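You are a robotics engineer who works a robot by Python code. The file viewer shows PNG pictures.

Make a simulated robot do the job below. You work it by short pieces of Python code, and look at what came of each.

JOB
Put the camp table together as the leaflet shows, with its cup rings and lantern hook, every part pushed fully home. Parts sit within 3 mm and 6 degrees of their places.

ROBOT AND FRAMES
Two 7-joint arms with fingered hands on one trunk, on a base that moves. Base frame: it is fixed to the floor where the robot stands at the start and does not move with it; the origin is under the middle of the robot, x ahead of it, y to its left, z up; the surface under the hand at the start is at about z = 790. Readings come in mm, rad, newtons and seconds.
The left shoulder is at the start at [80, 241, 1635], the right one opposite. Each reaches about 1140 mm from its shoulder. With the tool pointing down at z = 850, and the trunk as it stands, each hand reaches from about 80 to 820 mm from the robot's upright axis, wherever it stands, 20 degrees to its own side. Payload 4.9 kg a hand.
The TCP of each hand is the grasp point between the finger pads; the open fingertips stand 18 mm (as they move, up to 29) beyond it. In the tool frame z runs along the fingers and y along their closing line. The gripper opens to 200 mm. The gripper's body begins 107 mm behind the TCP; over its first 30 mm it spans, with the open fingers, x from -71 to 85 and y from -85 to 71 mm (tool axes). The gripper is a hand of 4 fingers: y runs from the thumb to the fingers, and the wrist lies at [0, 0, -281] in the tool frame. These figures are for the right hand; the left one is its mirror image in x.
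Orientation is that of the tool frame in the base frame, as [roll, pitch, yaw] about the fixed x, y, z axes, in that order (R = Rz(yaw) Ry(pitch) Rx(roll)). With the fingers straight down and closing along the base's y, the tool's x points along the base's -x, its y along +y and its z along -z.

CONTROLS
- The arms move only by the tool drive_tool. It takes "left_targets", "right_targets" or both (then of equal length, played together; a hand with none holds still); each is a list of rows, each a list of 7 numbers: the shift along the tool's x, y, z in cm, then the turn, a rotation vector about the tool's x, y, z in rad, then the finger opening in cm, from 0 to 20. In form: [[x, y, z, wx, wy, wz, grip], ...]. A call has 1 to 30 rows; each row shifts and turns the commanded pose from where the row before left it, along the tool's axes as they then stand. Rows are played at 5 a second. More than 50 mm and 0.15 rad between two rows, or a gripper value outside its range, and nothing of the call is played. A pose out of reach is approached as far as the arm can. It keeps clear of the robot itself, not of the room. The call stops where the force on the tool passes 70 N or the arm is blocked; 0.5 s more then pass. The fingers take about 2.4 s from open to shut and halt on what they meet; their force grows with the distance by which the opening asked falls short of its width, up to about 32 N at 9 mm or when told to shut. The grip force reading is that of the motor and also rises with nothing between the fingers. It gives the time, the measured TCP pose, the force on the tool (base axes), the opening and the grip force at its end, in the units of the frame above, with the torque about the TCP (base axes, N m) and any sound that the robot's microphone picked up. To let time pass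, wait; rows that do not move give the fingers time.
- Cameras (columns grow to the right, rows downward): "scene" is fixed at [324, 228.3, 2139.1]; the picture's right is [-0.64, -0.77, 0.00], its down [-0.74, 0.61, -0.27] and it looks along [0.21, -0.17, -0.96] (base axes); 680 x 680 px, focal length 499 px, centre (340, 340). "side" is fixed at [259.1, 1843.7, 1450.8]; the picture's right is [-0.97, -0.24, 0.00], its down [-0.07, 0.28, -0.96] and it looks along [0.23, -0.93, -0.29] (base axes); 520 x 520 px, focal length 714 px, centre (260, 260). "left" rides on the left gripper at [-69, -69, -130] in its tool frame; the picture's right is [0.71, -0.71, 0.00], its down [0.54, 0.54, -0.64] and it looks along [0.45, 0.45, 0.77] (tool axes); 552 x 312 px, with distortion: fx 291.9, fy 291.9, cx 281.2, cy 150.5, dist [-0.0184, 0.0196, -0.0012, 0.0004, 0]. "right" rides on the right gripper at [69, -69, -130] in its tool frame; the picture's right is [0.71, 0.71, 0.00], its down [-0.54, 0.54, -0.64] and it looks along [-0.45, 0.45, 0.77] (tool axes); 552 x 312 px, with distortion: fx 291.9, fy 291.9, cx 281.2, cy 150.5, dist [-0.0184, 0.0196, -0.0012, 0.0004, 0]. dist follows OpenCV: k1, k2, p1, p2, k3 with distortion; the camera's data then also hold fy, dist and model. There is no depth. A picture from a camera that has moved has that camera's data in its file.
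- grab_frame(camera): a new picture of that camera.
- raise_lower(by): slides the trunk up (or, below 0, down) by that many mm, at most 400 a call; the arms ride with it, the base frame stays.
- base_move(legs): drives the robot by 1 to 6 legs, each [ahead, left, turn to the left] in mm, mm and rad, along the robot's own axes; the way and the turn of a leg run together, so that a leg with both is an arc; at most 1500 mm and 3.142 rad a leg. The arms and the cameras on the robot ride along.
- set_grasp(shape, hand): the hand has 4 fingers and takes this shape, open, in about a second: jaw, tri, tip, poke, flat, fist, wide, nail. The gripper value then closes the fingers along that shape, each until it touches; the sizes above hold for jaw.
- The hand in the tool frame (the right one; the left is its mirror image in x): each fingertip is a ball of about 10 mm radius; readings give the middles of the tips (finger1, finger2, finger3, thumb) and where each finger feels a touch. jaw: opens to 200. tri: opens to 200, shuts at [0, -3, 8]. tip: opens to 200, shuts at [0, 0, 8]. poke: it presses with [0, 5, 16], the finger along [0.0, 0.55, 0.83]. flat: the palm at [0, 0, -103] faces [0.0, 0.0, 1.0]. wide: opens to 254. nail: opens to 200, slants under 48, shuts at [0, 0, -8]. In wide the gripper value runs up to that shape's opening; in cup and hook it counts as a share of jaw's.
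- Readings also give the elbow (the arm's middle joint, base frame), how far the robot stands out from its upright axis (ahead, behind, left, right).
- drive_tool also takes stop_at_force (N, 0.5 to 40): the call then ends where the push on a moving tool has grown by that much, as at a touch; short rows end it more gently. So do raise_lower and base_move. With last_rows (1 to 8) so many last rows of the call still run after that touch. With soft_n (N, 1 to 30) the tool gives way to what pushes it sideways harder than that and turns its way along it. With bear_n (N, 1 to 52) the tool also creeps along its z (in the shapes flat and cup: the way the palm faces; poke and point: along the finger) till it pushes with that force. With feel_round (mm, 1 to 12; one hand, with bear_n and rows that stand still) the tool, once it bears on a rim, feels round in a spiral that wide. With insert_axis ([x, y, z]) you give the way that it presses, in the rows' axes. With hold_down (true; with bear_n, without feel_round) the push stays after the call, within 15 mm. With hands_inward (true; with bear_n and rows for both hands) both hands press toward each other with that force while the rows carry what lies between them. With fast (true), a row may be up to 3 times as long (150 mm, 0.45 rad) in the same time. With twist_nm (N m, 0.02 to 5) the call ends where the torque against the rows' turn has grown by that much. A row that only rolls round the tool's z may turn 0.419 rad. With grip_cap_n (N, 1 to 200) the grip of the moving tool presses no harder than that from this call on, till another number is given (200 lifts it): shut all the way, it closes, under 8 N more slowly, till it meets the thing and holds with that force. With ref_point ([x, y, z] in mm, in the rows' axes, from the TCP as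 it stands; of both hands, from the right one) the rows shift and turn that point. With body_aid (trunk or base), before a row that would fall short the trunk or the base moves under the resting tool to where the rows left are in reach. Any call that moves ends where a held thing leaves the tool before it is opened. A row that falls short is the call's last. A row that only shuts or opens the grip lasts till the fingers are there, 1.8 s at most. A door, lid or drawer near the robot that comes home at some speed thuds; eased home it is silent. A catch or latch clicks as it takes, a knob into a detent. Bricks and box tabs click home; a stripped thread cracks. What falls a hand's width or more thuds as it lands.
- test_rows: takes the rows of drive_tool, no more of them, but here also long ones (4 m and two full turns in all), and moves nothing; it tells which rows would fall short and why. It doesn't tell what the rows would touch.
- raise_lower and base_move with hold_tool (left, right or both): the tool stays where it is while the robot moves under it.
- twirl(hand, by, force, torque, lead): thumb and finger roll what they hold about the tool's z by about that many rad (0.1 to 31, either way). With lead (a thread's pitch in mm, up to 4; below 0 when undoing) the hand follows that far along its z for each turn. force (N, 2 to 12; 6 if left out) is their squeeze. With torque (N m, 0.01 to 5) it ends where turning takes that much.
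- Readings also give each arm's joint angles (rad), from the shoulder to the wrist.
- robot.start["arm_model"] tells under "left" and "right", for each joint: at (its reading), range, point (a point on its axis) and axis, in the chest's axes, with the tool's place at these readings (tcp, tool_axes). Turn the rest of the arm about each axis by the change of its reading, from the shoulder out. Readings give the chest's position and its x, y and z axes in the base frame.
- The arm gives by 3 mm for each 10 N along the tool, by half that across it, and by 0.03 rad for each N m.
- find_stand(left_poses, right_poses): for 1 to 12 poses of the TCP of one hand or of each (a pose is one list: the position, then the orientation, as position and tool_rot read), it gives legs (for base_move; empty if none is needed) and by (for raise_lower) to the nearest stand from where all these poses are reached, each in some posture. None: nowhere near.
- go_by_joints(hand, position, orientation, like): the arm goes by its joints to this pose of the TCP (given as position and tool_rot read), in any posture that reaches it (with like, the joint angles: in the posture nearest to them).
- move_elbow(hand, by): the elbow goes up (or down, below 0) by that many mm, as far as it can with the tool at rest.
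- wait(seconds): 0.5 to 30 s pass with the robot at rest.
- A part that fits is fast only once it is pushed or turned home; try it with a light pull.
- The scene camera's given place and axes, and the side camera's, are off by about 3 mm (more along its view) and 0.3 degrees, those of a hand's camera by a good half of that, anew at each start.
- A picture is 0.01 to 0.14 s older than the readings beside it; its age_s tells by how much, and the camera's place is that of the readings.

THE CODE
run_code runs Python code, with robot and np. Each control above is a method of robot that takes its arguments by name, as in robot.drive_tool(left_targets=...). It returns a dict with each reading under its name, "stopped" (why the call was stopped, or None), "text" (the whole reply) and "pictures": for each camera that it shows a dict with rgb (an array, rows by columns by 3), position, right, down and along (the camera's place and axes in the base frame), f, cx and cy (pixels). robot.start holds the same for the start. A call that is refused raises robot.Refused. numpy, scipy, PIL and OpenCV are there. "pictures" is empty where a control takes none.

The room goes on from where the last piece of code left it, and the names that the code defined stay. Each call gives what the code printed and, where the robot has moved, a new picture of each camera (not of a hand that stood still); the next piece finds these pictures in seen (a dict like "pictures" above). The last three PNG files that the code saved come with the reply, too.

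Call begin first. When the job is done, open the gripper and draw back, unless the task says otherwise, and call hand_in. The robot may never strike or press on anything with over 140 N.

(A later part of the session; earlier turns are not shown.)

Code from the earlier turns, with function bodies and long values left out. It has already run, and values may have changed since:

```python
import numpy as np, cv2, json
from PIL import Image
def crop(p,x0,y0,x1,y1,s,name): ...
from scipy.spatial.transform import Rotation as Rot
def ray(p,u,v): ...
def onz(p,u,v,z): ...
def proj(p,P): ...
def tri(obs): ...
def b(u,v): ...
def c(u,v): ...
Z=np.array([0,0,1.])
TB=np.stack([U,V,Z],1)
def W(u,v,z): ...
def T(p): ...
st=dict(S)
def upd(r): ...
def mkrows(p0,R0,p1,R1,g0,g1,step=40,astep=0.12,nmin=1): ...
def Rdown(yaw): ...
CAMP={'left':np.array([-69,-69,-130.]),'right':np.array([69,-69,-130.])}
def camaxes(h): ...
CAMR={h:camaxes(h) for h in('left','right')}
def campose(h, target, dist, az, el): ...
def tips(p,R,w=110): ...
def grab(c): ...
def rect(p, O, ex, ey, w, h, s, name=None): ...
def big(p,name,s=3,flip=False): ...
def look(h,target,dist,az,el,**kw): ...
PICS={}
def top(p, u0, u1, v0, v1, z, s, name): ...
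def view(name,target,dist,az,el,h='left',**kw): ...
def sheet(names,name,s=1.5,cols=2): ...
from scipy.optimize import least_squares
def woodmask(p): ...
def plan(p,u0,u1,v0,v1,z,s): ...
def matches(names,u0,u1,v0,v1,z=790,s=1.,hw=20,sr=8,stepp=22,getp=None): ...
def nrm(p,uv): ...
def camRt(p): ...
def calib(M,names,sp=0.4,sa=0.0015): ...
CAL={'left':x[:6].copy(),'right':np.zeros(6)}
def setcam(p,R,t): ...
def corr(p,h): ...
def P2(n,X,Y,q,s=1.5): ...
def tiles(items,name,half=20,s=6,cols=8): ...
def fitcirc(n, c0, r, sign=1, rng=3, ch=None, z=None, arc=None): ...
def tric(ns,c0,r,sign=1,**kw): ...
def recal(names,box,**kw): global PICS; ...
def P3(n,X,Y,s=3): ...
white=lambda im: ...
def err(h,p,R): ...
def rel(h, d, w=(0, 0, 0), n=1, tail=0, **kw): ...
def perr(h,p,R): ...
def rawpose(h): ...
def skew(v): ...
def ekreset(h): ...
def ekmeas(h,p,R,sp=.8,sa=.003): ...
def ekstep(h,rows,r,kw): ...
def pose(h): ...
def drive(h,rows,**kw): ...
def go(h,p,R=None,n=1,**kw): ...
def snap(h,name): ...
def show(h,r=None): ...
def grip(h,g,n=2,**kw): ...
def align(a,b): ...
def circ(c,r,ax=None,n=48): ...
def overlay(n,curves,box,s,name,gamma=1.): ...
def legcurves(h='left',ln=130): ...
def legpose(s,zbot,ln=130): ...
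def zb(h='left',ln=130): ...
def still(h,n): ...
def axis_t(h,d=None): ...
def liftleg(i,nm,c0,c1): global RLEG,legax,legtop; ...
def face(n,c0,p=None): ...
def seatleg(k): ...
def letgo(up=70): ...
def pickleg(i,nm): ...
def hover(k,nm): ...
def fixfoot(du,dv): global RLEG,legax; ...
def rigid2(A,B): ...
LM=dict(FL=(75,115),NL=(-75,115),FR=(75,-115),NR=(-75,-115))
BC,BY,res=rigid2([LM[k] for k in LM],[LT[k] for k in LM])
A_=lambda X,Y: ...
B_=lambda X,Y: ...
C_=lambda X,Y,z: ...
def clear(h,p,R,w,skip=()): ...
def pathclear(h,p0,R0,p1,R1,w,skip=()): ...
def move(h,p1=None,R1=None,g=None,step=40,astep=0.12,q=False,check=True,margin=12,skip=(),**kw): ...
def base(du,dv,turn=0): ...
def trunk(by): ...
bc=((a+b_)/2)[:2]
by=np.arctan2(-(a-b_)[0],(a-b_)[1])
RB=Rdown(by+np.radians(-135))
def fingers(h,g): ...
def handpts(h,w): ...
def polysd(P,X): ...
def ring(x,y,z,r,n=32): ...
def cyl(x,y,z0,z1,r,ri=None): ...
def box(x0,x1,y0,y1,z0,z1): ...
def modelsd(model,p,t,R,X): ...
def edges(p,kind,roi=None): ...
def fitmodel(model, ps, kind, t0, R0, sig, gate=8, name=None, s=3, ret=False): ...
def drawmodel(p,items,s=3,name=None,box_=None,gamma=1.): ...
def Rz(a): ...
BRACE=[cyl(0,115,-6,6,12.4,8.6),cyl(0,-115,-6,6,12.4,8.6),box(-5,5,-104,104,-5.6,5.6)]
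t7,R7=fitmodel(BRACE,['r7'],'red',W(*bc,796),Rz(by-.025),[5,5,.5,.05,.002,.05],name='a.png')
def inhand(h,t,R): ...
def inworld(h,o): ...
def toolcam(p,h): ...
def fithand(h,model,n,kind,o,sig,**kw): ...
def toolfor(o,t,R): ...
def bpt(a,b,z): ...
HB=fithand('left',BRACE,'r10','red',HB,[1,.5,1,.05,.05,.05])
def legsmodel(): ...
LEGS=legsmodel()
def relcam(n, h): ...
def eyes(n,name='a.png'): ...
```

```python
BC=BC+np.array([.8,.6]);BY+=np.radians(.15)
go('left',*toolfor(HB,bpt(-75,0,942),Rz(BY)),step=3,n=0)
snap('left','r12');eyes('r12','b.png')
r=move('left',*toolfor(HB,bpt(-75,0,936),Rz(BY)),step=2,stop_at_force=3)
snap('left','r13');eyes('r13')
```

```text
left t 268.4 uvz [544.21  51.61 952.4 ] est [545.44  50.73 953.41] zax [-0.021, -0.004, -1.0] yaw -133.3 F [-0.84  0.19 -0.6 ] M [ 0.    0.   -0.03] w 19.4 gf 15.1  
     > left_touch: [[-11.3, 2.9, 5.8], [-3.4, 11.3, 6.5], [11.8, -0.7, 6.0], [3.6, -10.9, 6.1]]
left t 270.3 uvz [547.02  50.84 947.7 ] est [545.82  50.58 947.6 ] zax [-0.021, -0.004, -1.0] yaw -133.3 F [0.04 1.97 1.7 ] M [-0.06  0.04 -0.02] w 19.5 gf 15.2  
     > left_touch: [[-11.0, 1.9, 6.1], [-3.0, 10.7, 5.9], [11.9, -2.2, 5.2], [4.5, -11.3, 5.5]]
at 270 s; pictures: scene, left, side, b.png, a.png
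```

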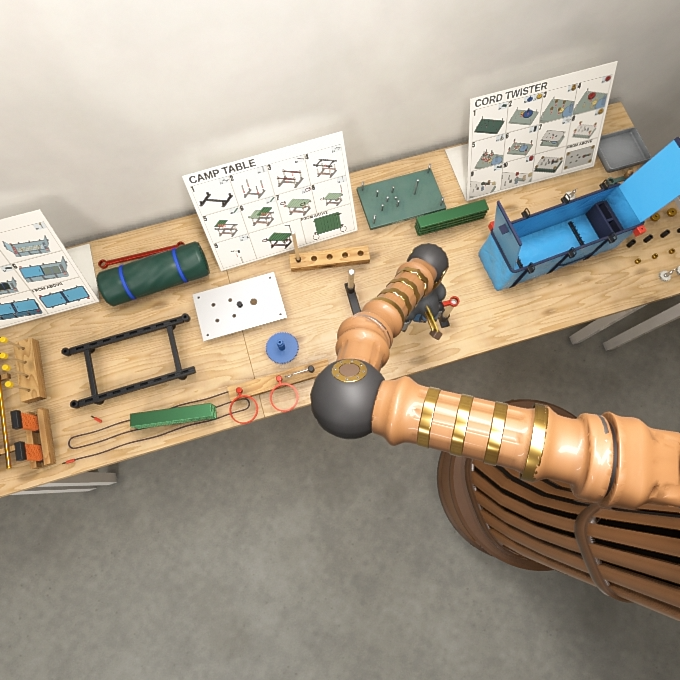

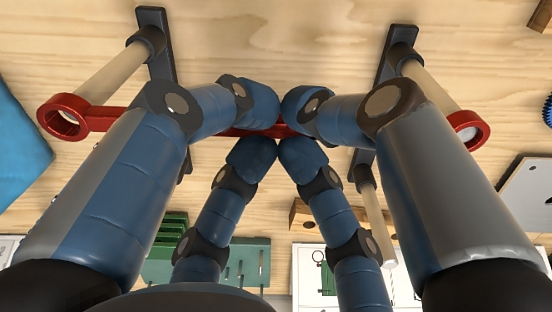

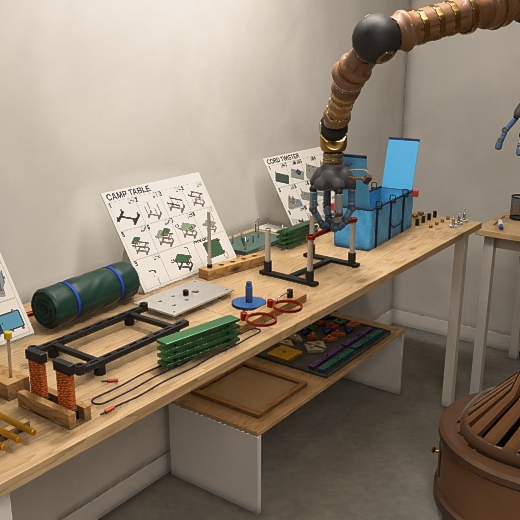

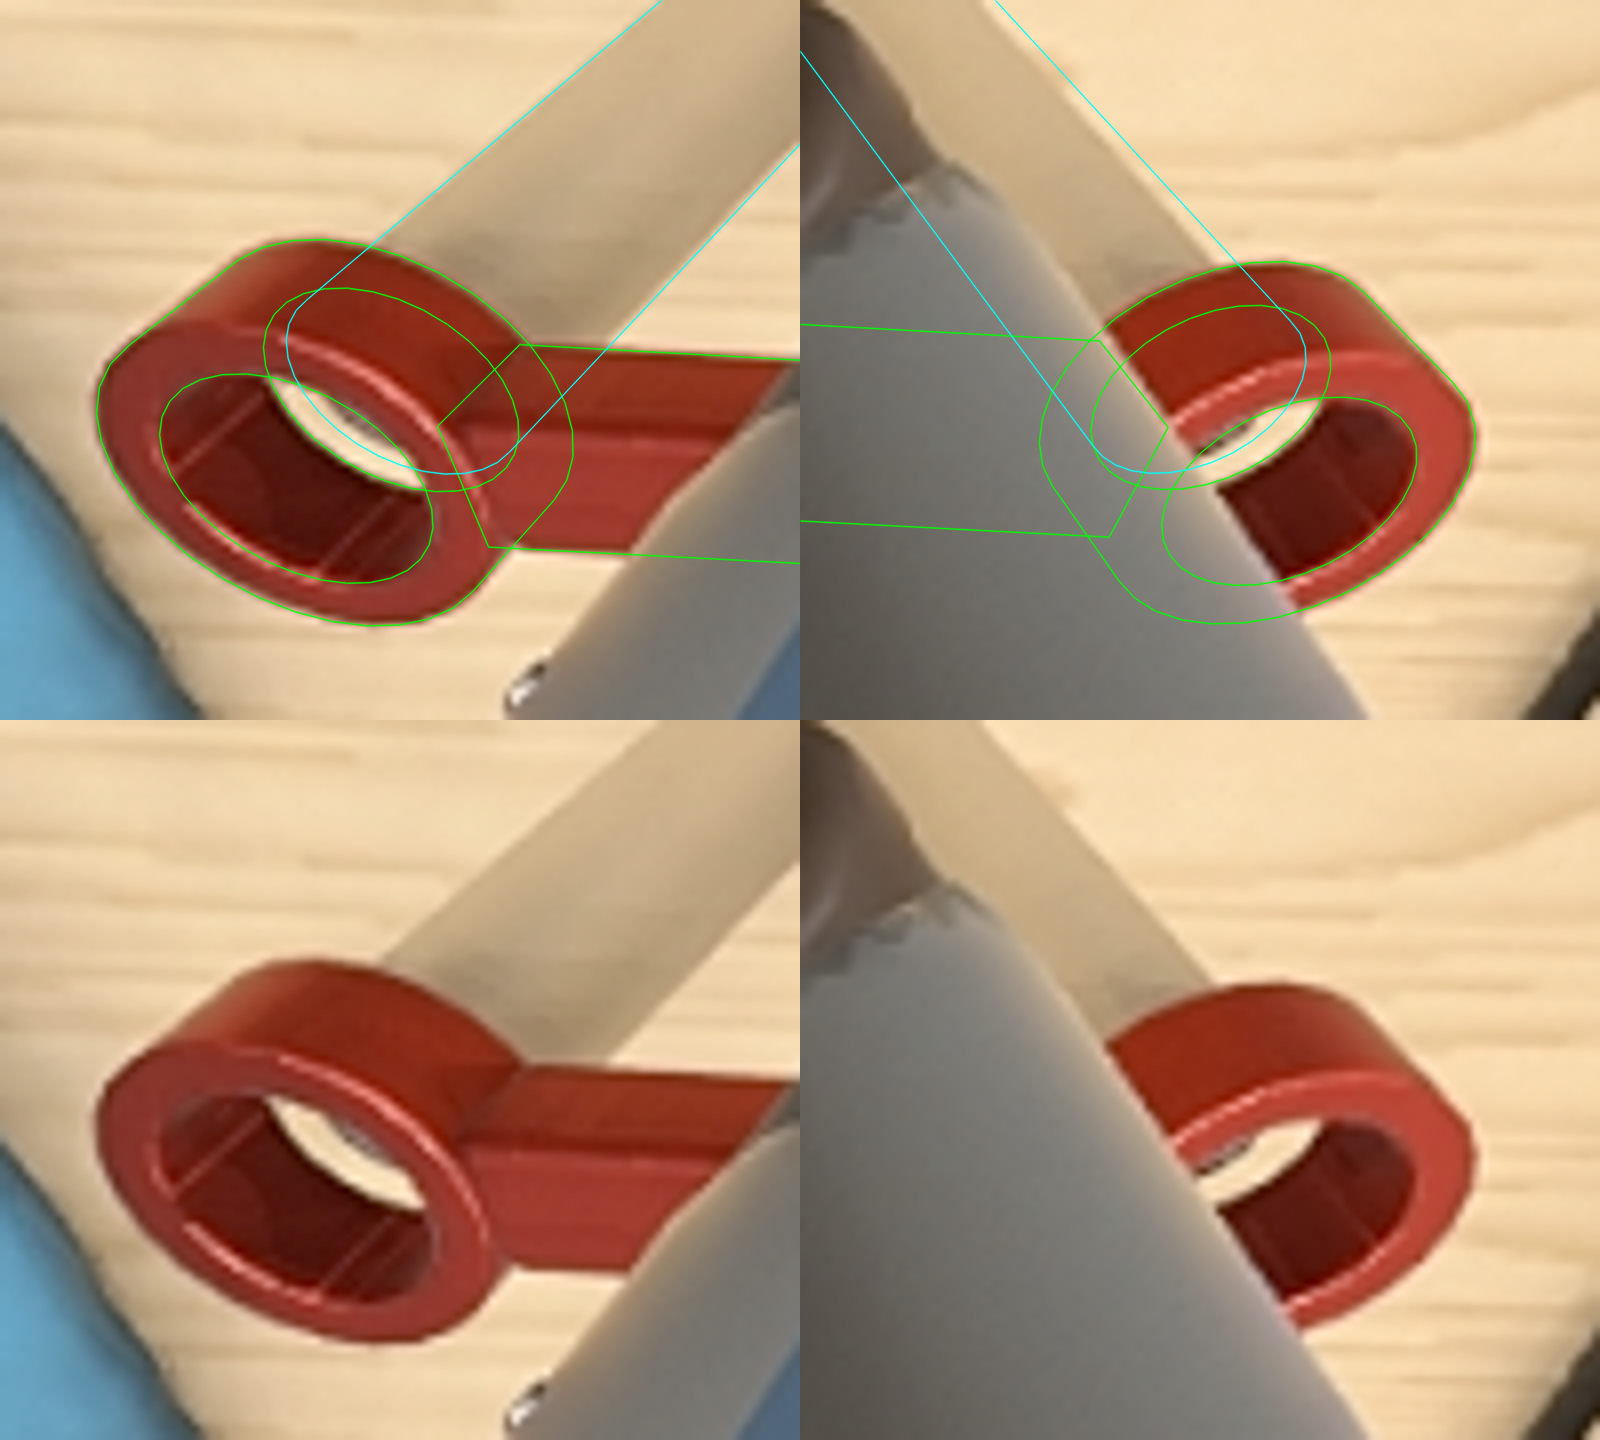

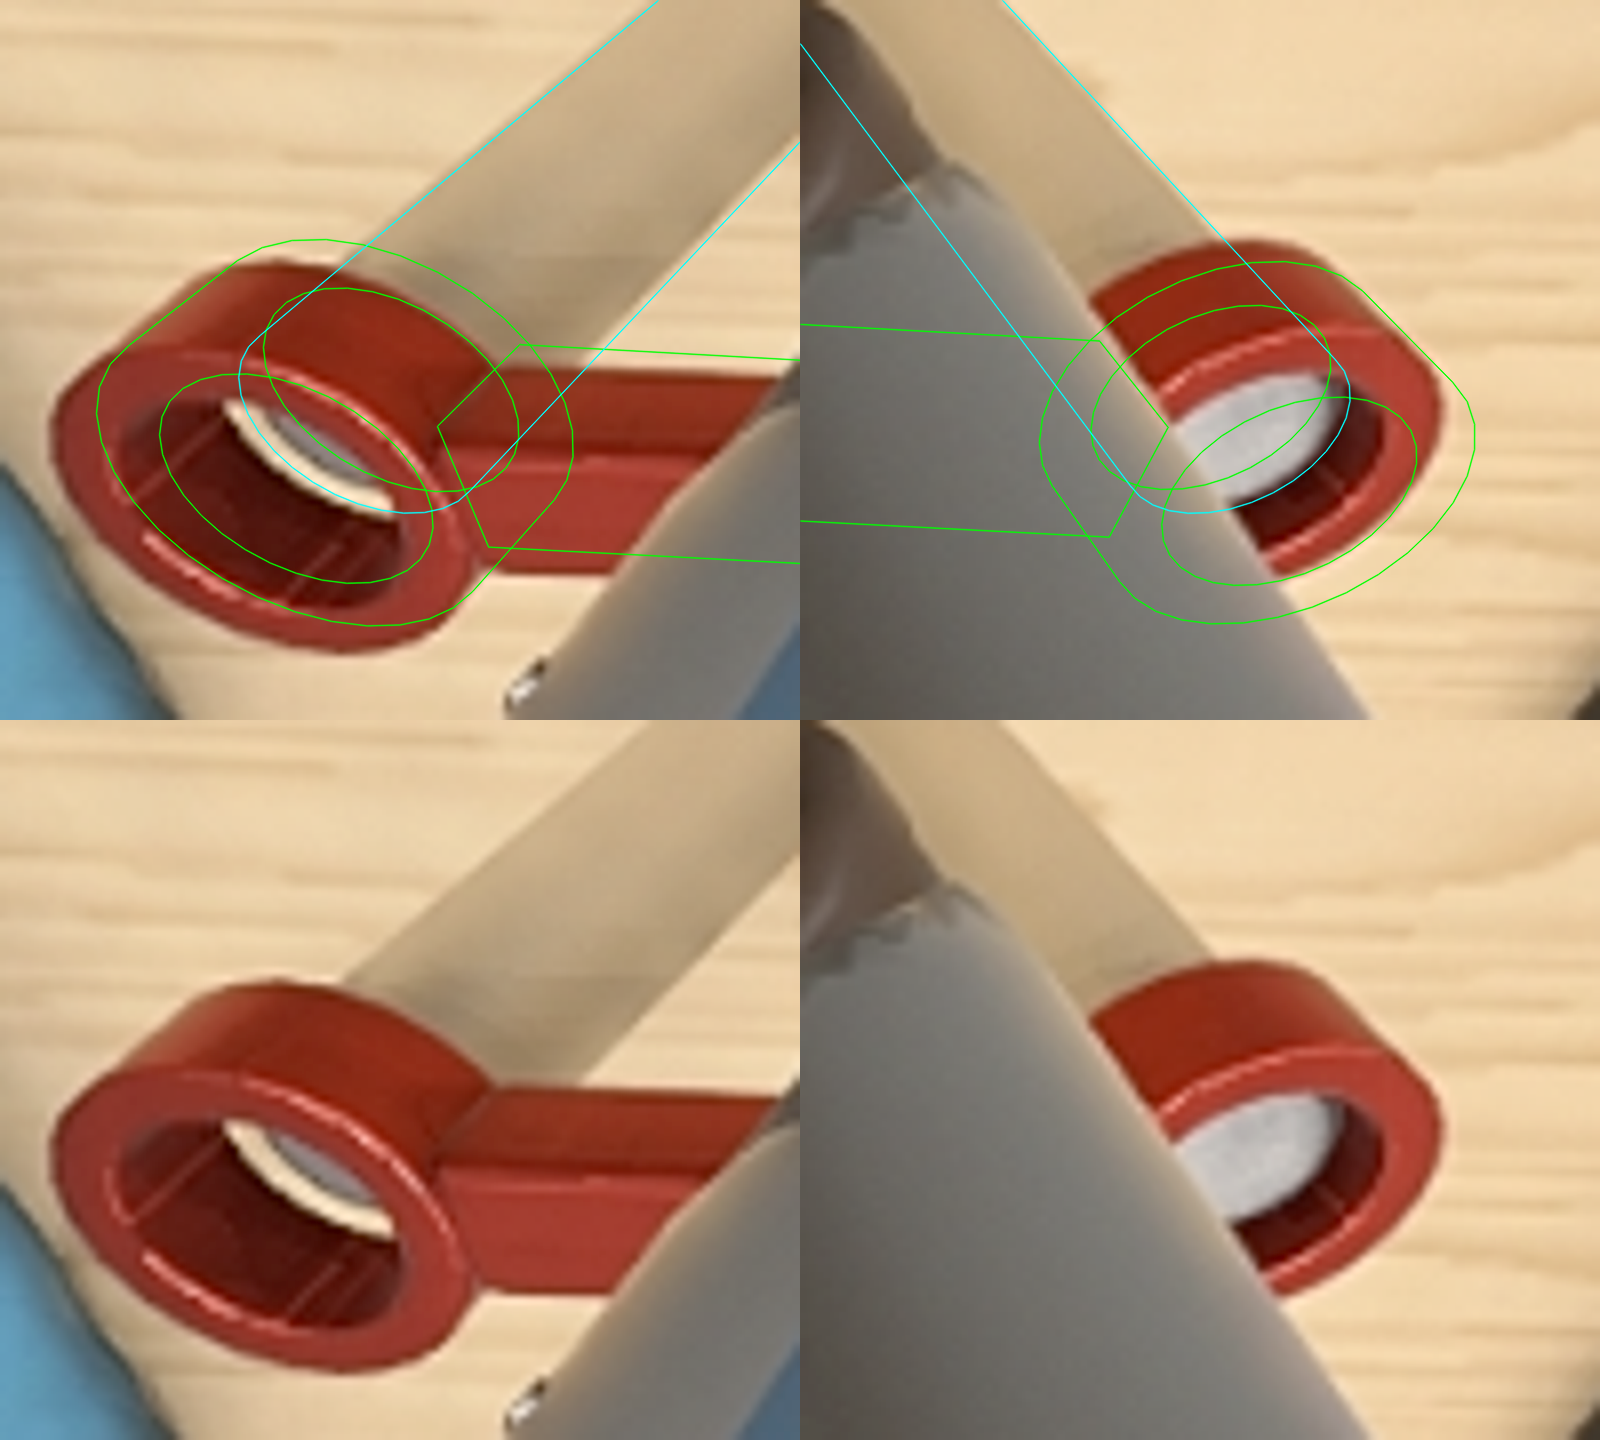

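```python
def turnabout(h,c,w,d=(0,0,0),**kw):
    p,R=pose(h);dR=Rot.from_rotvec(W(*w)).as_matrix()
    return move(h,c+dR@(p-c)+W(*d),dR@R,check=False,**kw)
turnabout('left',bpt(-75,115,934),(0,0,np.radians(-.3)),(0,.6,0))
snap('left','r14');eyes('r14')
```

```text
left t 271.0 uvz [544.92  48.87 947.5 ] est [545.21  50.95 947.58] zax [-0.021, -0.004, -1.0] yaw -133.6 F [0.66 1.79 0.1 ] M [0.03 0.01 0.02] w 19.4 gf 14.7  
     > left_touch: [[-10.9, 3.0, 6.1], [-3.1, 11.2, 6.4], [12.3, -0.9, 5.9], [4.5, -10.4, 6.6]]
at 271 s; pictures: scene, side, a.png
```

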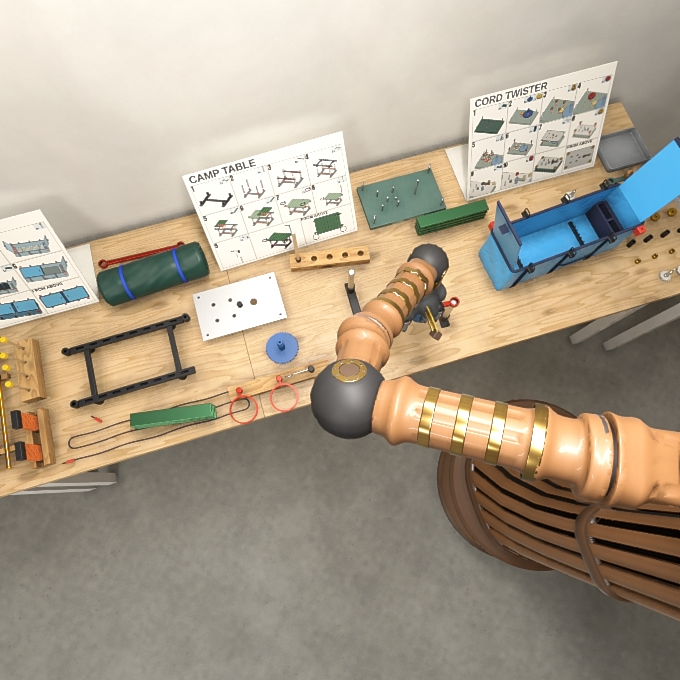

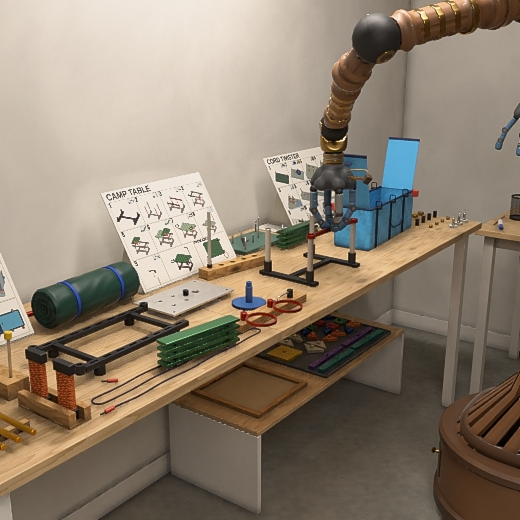

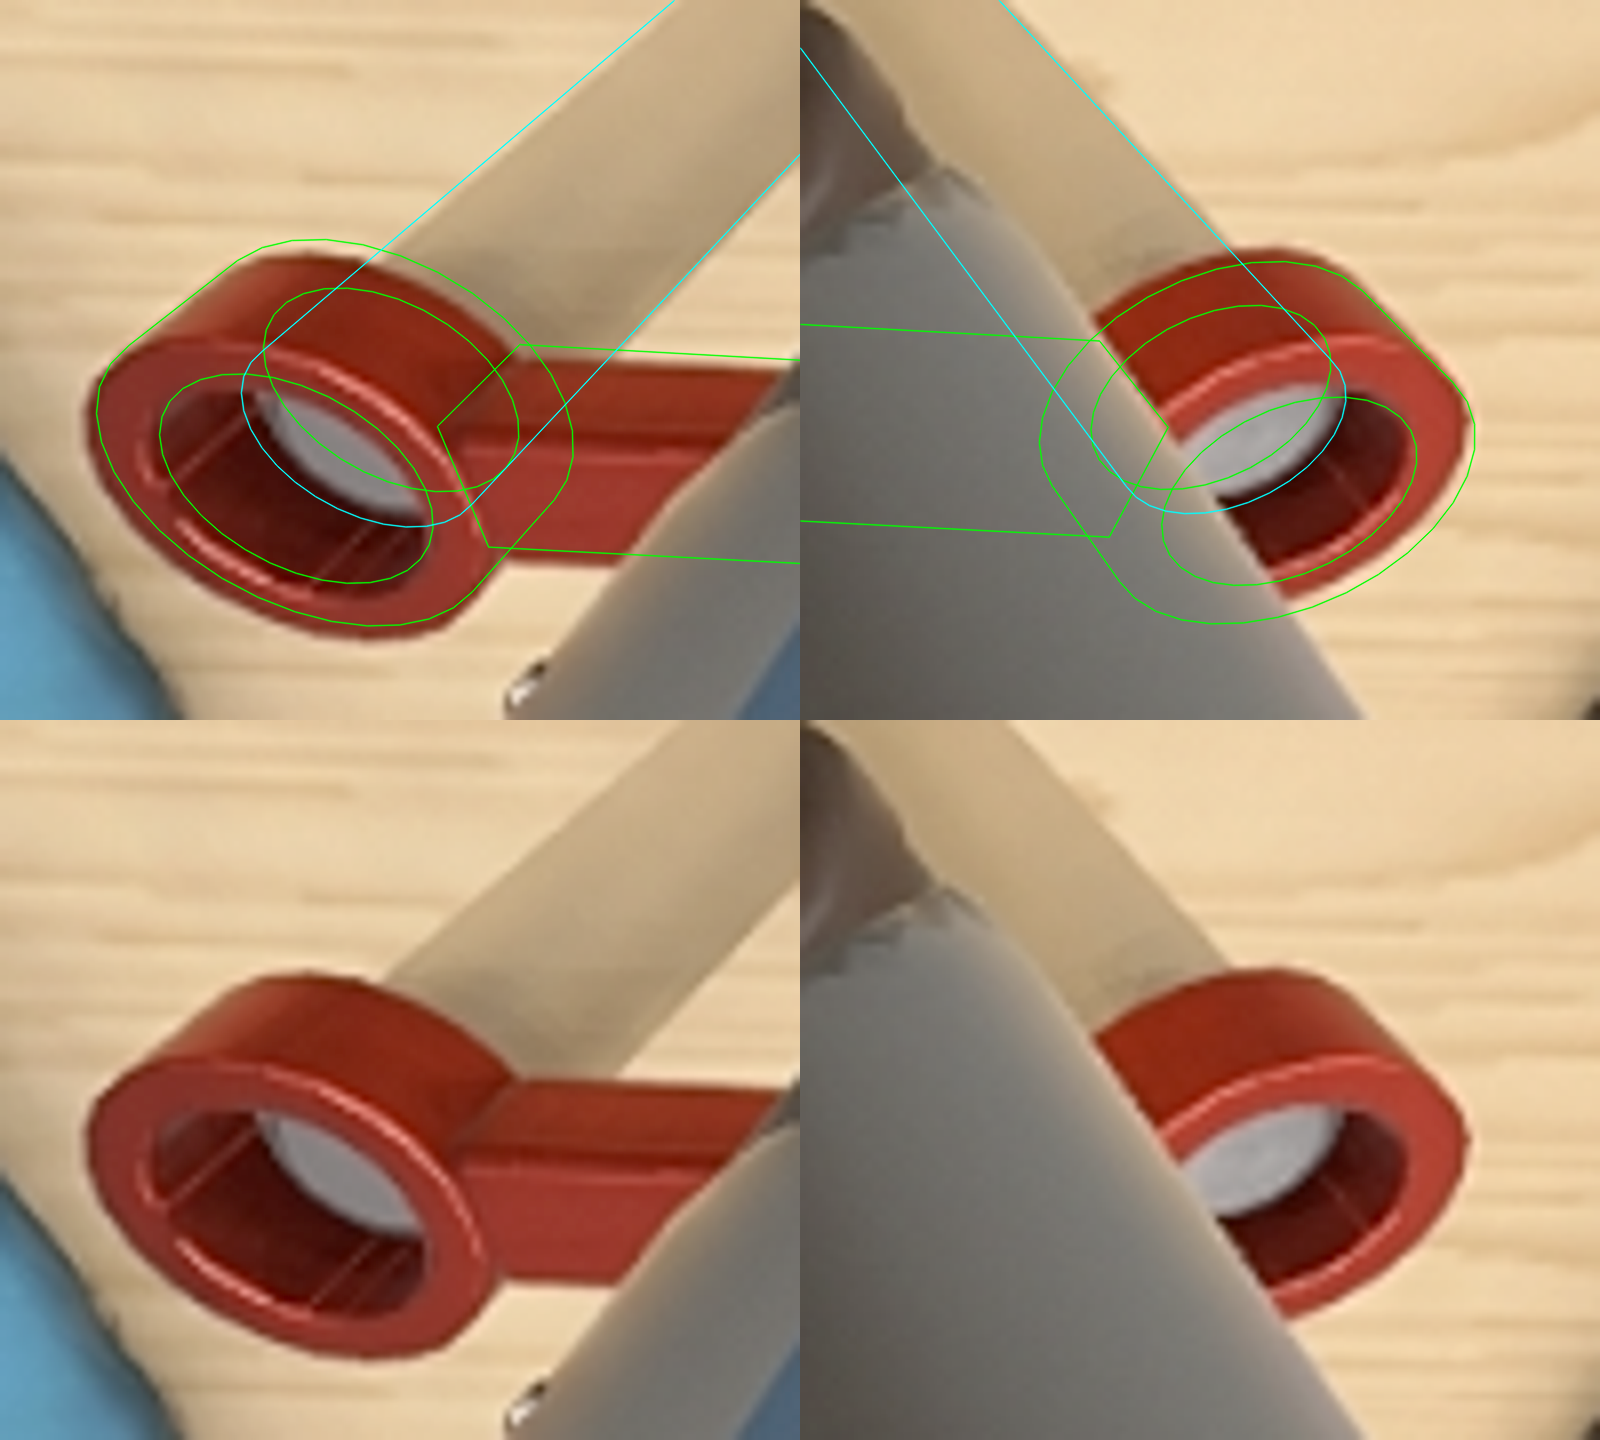

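```python
def bz(): 
    p,R=rawpose('left');return T(p+R@HB[0])
r=rel('left',(0,.7,-16),n=4,stop_at_force=6);show('left');print(bz())
if not r['stopped']:
    r=rel('left',(0,0,-70),n=14,stop_at_force=6);show('left');print(bz())
if not r['stopped']:
    r=rel('left',(0,0,-16),n=6,stop_at_force=8);show('left');print(bz())
snap('left','r15');eyes('r15')
```

```text
left t 272.3 uvz [545.39  50.59 931.2 ] est [545.24  51.5  931.52] zax [-0.021, -0.004, -1.0] yaw -133.6 F [0.14 1.47 0.1 ] M [-0.02  0.    0.01] w 19.7 gf 15.5  
     > left_touch: [[-10.9, 3.0, 5.5], [-3.6, 10.7, 6.9], [11.8, -0.5, 5.9], [3.7, -11.4, 5.7]]
[545.75  47.95 919.6 ]
left t 275.6 uvz [545.08  50.57 861.2 ] est [545.22  51.36 861.47] zax [-0.021, -0.004, -1.0] yaw -133.6 F [-0.65 -0.27 -0.6 ] M [ 0.    0.02 -0.04] w 19.7 gf 14.9  
     > left_touch: [[-11.0, 2.2, 6.6], [-3.1, 10.9, 5.6], [12.6, -0.9, 6.2], [4.1, -10.5, 6.1]]
[545.44  47.93 849.6 ]
left t 277.4 uvz [545.59  50.13 853.  ] est [545.59  50.13 853.  ] zax [-0.021, -0.005, -1.0] yaw -133.8 F [-0.19  0.46  1.9 ] M [-0.01 -0.01  0.04] w 19.6 gf 14.6 STOP: stopped in row 6 (left hand): the force on the tool changed by as much as was asked; the commanded pose now lies on the row's line, as far along as the tool got
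     > left_touch: [[-11.5, 2.8, 6.2], [-3.3, 11.5, 6.3], [10.0, -1.3, 5.3], [4.3, -10.8, 5.7]]
[545.94  47.49 841.4 ]
at 277 s; pictures: scene, left, side, a.png
```

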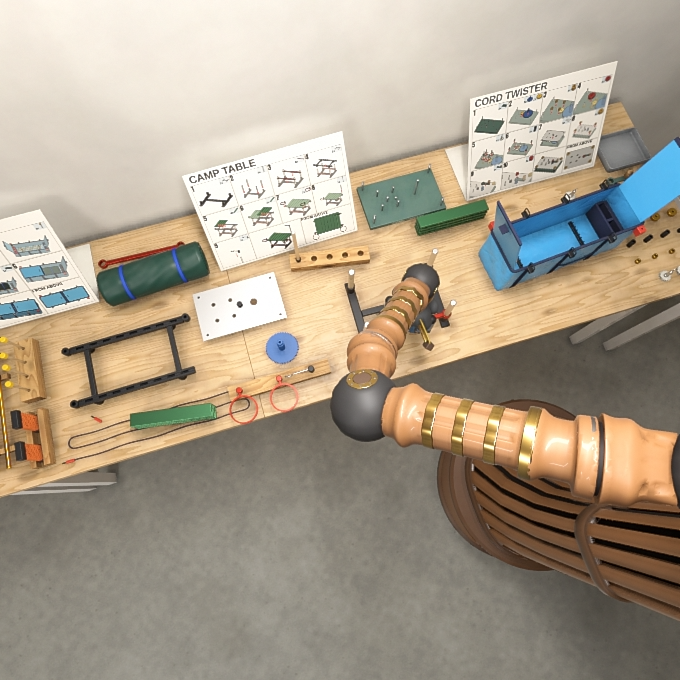

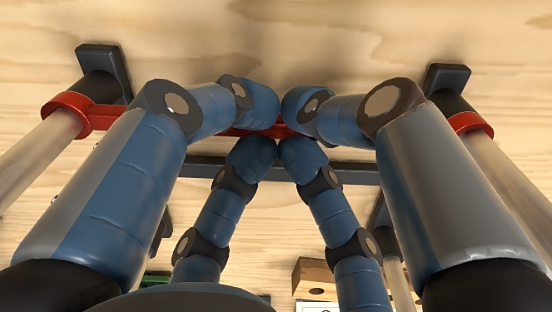

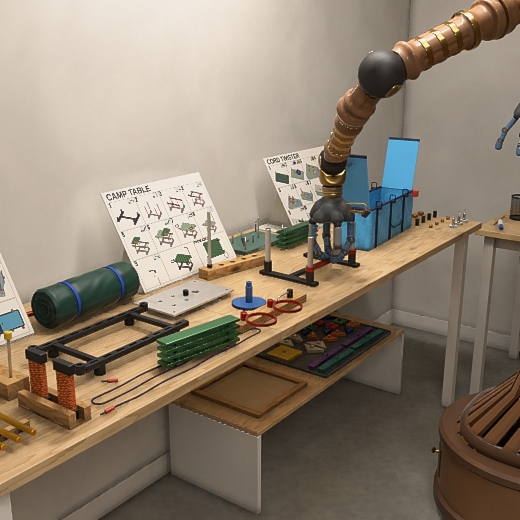

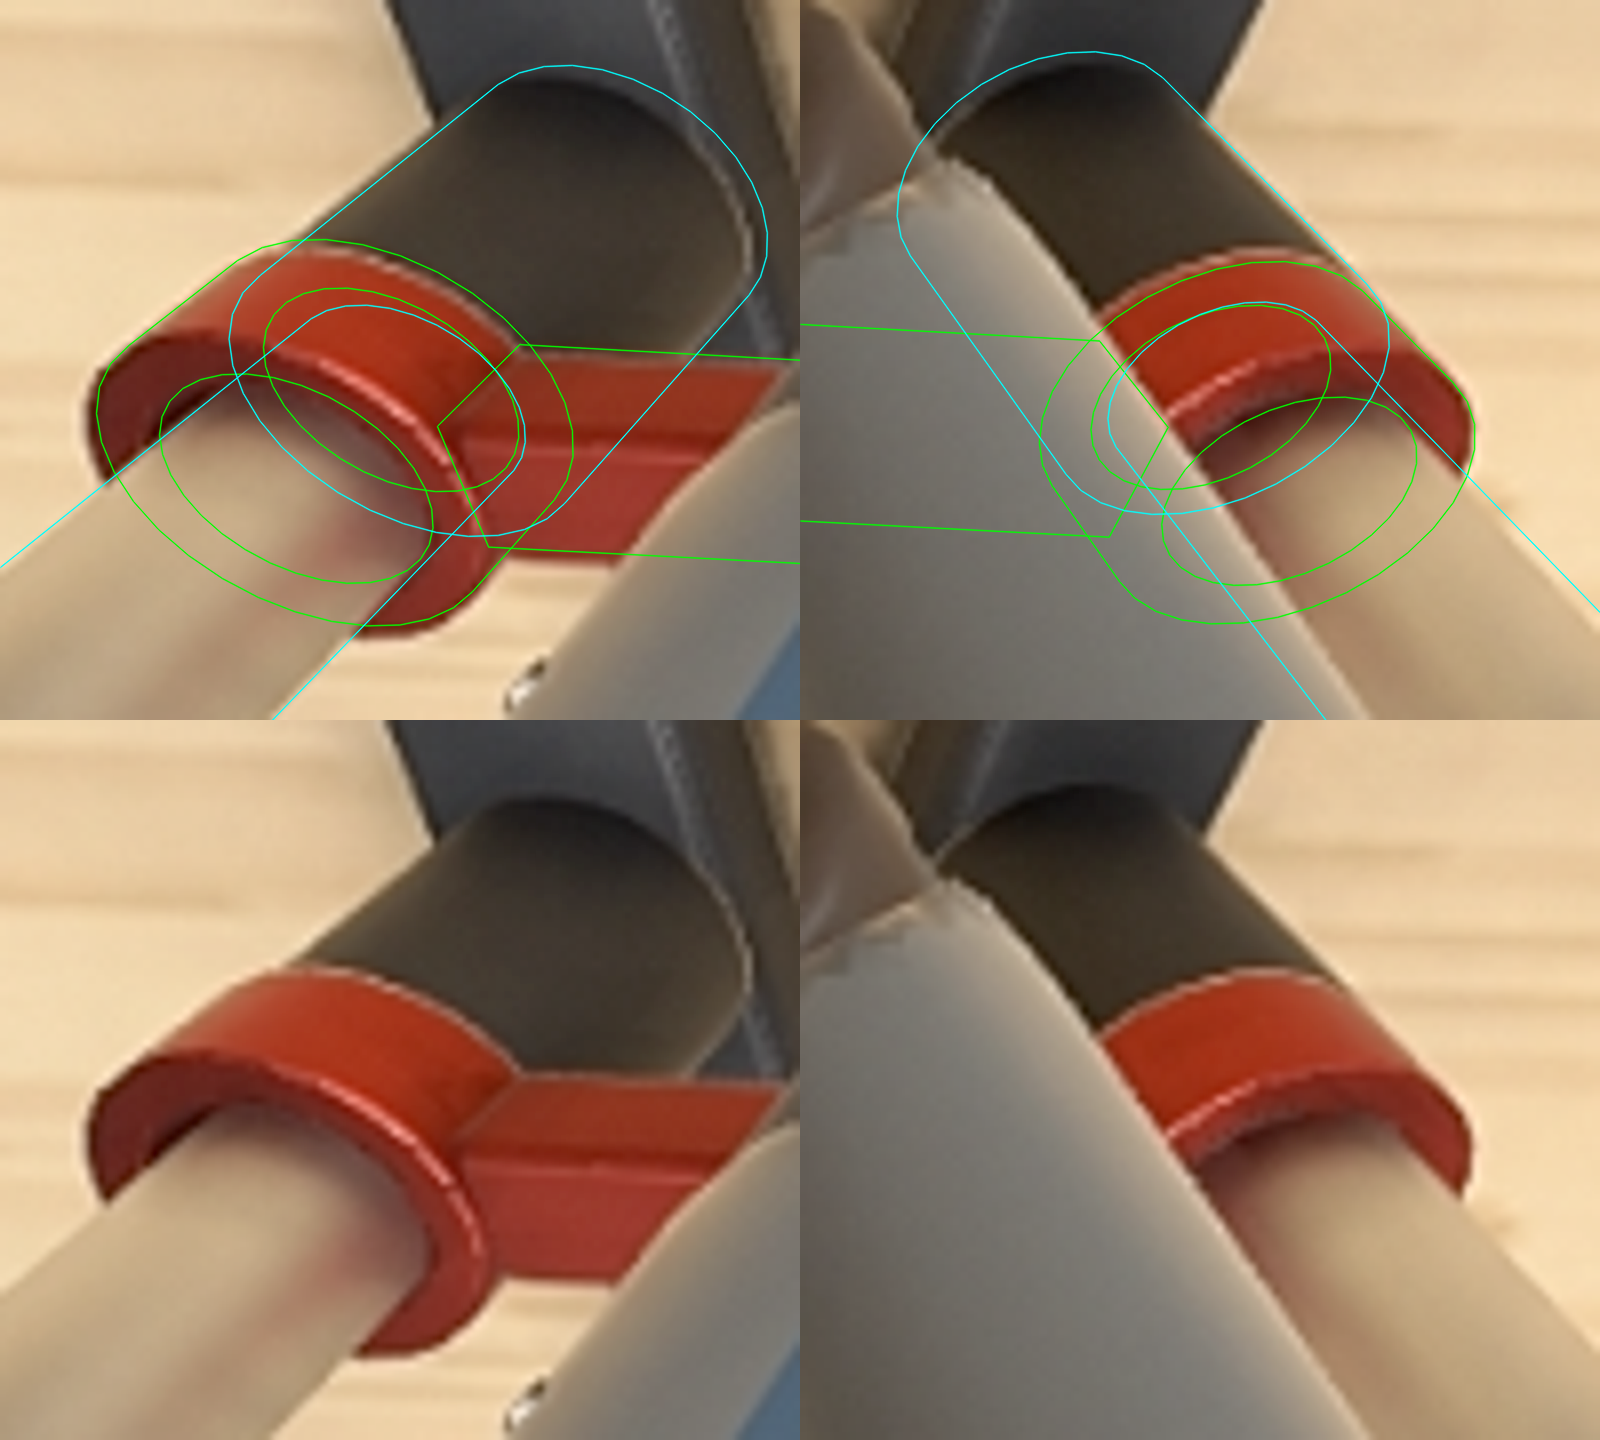

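```python
r=rel('left',(0,0,-9),n=5,stop_at_force=16);show('left');print(bz())
grip('left',4.2,2)
p,R=pose('left');move('left',p+Z*150,R,step=25)
move('left',W(520,150,1090),Rdown(np.radians(-135)))
fingers('left',20)
base(0,800);show('left');print(T(st['left_elbow']))
```

```text
left t 278.9 uvz [545.92  50.38 852.5 ] est [545.92  50.38 852.5 ] zax [-0.022, -0.005, -1.0] yaw -133.7 F [-1.08 -0.78  2.7 ] M [ 0.02 -0.    0.03] w 20.2 gf 14.9 STOP: stopped in row 5 (left hand): the force on the tool changed by as much as was asked; the commanded pose now lies on the row's line, as far along as the tool got
     > left_touch: [[-10.3, 0.8, 5.1], [0.1, 10.7, 6.4], [10.3, -0.1, 6.0], [3.5, -11.3, 6.4]]
[546.27  47.74 840.9 ]
left t 280.6 uvz [546.13  50.9  850.9 ] est [546.07  50.75 851.36] zax [-0.022, -0.005, -1.0] yaw -133.7 F [-0.55  0.53 -0.8 ] M [0.01 0.02 0.01] w 43.1 gf 0.1  
     > left_mean force: [-0.32, -0.23, 1.49]
     tips [[-30.6, 0.2, 8.4], [0.2, 30.5, 7.8], [30.6, -0.7, 8.0], [0.4, -30.6, 8.5]]
left t 282.2 uvz [545.47  51.71 998.7 ] est [ 545.72   51.19 1000.2 ] zax [-0.021, -0.005, -1.0] yaw -133.7 F [ 0.32  0.02 -0.2 ] M [ 0.   -0.01  0.01] w 43.1 gf 0.0  
left t 283.4 uvz [ 517.8  149.5 1093.3] est [ 519.05  149.82 1091.09] zax [0.002, 0.0, -1.0] yaw -135.0 F [ 0.35 -0.07  0.4 ] M [-0.05  0.02 -0.01] w 43.1 gf 0.0  
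base uv [ -5.03 474.26] -0.386 None
left t 290.1 uvz [ 508.57  957.9  1091.5 ] est [ 508.57  957.9  1091.5 ] zax [0.002, -0.002, -1.0] yaw -134.4 F [ 0.51 -0.44 -0.1 ] M [-0.04  0.03  0.02] w 199.3 gf 0.1  
[ 187.57 1153.52 1557.7 ]
at 290 s; pictures: scene, right, left, side
```

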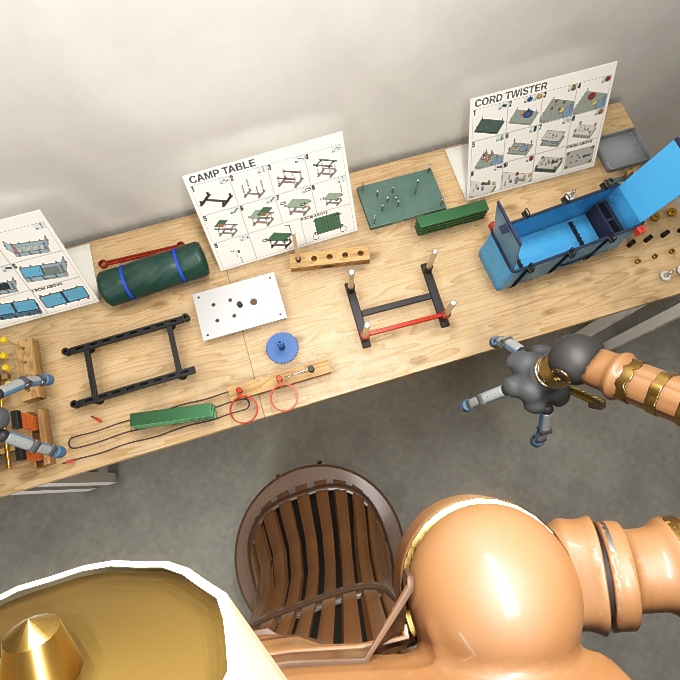

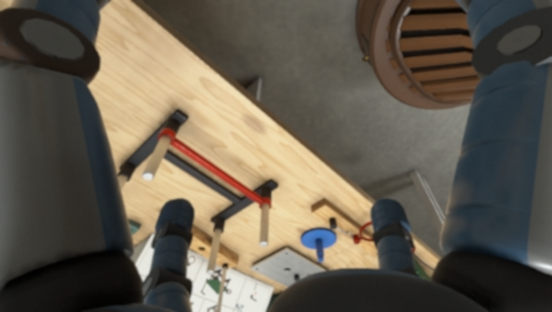

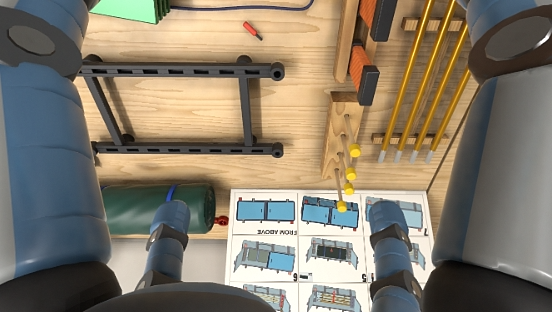

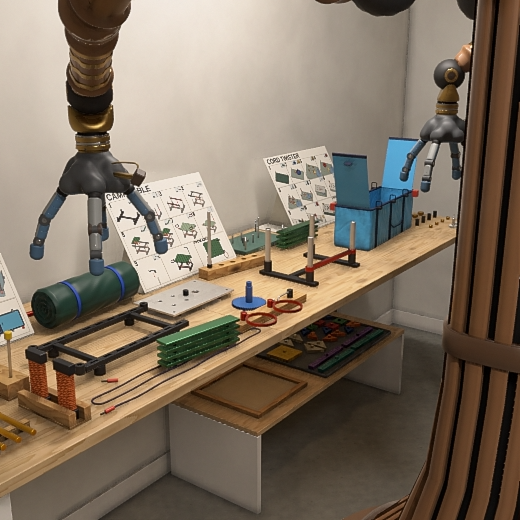

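```python
def plist(p,R): return [*map(float,p),*map(float,Rot.from_matrix(R).as_euler('xyz'))]
r=robot.find_stand(left_poses=[plist(W(985,708,809),Rdown(np.radians(-135))),plist(W(985,708,950),Rdown(np.radians(-135)))]);print(r['text'])
move('left',W(650,760,1090),Rdown(np.radians(-90)))
base(135,0,-0.010)
move('left',W(800,760,1080),Rdown(np.radians(-20)))
for args in [((950,708,820),330,150,100),((950,708,820),330,100,75)]:
    p,R=campose('left',args[0],args[1],np.radians(args[2]),np.radians(args[3]));print(T(p),clear('left',p,R,200))
```

```text
legs: [[300.0, 0.0, 0.0]]
by: -200.0
left t 292.6 uvz [ 651.85  757.78 1091.7 ] est [ 651.07  758.68 1091.12] zax [0.001, -0.001, -1.0] yaw -90.0 F [ 0.72  0.09 -0.1 ] M [ 0.01 -0.01  0.  ] w 199.3 gf 0.0  
base uv [130.47 479.43] -0.393 None
left t 297.3 uvz [ 800.74  760.96 1080.5 ] est [ 800.44  760.59 1080.3 ] zax [0.001, 0.001, -1.0] yaw -19.8 F [ 1.15 -0.17 -0.2 ] M [-0.01 -0.01  0.02] w 199.3 gf 0.0  
[932.18 718.37 986.63] (20.9, 'roll')
[959.05 657.06 979.73] (25.6, 'wall')
at 297 s; pictures: scene, right, left, side
```

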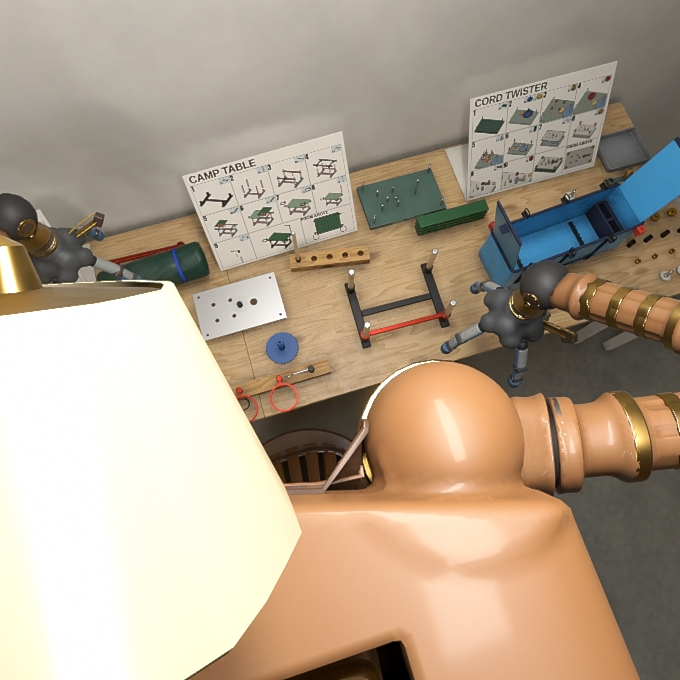

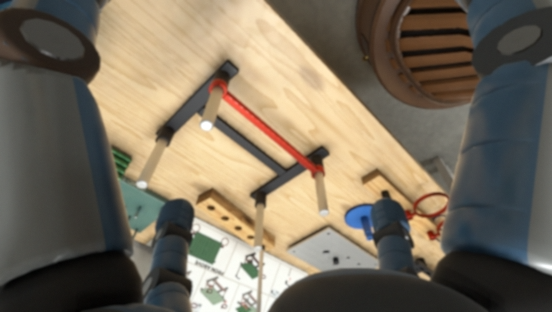

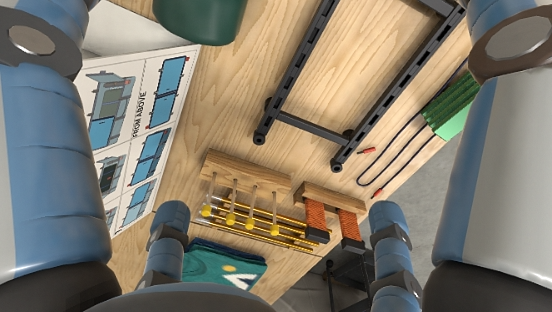

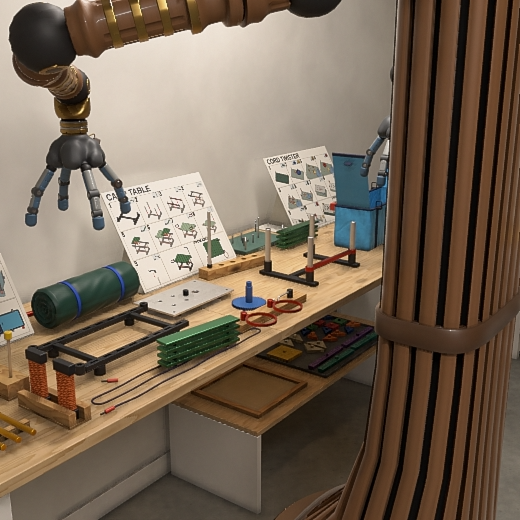

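```python
print(st['right_joint angles'],T(st['right_elbow']),st['stands out'])
move('right',W(330,-60,1050),g=3)
move('right',W(230,-70,950),g=3);fingers('right',3)
print(st['right_joint angles'],T(st['right_elbow']),st['stands out'])
move('left',W(800,720,1150),Rdown(np.radians(-20)))
trunk(-120)
view('s1',(945,708,820),350,150,100)
big(PICS['s1'],'a.png')
```

```text
[1.864, 1.838, -2.299, 2.346, 1.223, -0.871, -1.063] [ 115.53 -192.86 1649.3 ] [785.0, 300.0, 641.0, 743.0]
right t 299.1 uvz [ 327.72  -58.73 1050.5 ] est [ 328.85  -59.34 1050.24] zax [-0.002, 0.003, -1.0] yaw 0.0 F [0.02 0.22 0.6 ] M [-0.01  0.01 -0.01] w 102.9 gf 0.0  
Traceback (most recent call last):
  File "code55", line 4, in <module>
    move('right',W(230,-70,950),g=3);fingers('right',3)
    ~~~~^^^^^^^^^^^^^^^^^^^^^^^^^^^^
  File "code37", line 34, in move
    if 'every row is in reach' not in t['text']: raise RuntimeError(t['text'])
                                                 ^^^^^^^^^^^^^^^^^^^^^^^^^^^^^
RuntimeError: right hand would fall short: row 1, 2, 3 (row 1: joint 1, 3 at its end (1 is at the shoulder); short by 41.0 mm and 0.0 rad; another posture of the arm reaches the last pose; with body_aid the robot looks for a place from which the rows are in reach)
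right fingertips at the last pose, as now bent (base frame): [[136.0, -132.0, 942.0], [206.0, -104.0, 942.0], [233.0, -172.0, 942.0], [161.0, -211.0, 942.0]]
at 299 s; pictures: scene, right, side
```

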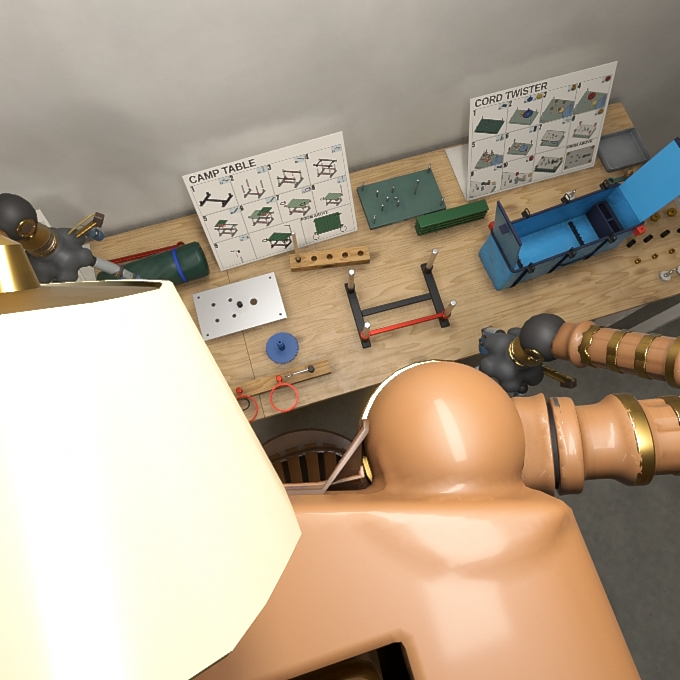

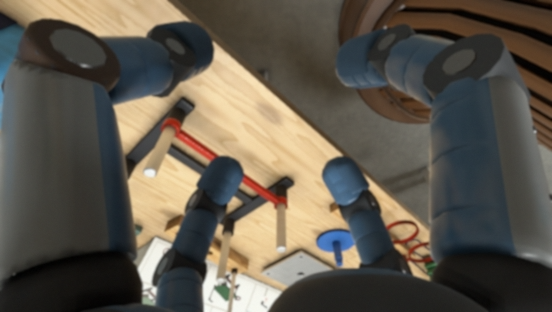

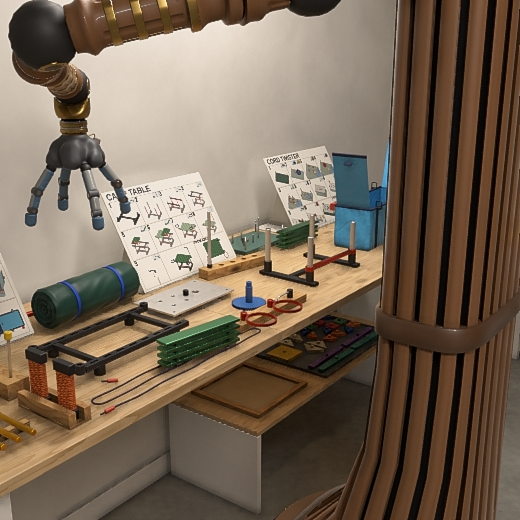

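```python
fingers('right',3)
r=upd(robot.move_elbow(hand='right',by=-300));ekreset('right');print(r['stopped'],st['right_joint angles'],T(st['right_elbow']))
for tgt in [(250,-60,850),(230,-40,750),(280,0,900),(260,20,800)]:
    p0,R0=pose('right');t=robot.test_rows(right_targets=mkrows(p0,R0,W(*tgt),R0,3,3,50));print(tgt,t['text'][:150])
```

```text
None [1.871, 1.878, -2.548, 2.405, 0.949, -0.714, -0.911] [  99.95 -186.69 1661.7 ]
(250, -60, 850) right hand would fall short: row 1, 2, 3, 4, 5 (row 1: joint 1, 3 at its end (1 is at the shoulder); short by 33.0 mm and 0.0 rad; another posture of 
(230, -40, 750) right hand would fall short: row 1, 2, 3, 4, 5, 6, 7 (row 1: joint 1, 3 at its end (1 is at the shoulder); short by 34.0 mm and 0.0 rad; another postu
(280, 0, 900) right hand would fall short: row 1, 2, 3, 4 (row 1: joint 1, 3 at its end (1 is at the shoulder); short by 31.0 mm and 0.0 rad; another posture of the
(260, 20, 800) right hand would fall short: row 1, 2, 3, 4, 5, 6 (row 1: joint 1, 3 at its end (1 is at the shoulder); short by 33.0 mm and 0.0 rad; another posture
at 301 s; pictures: scene, right, side
```

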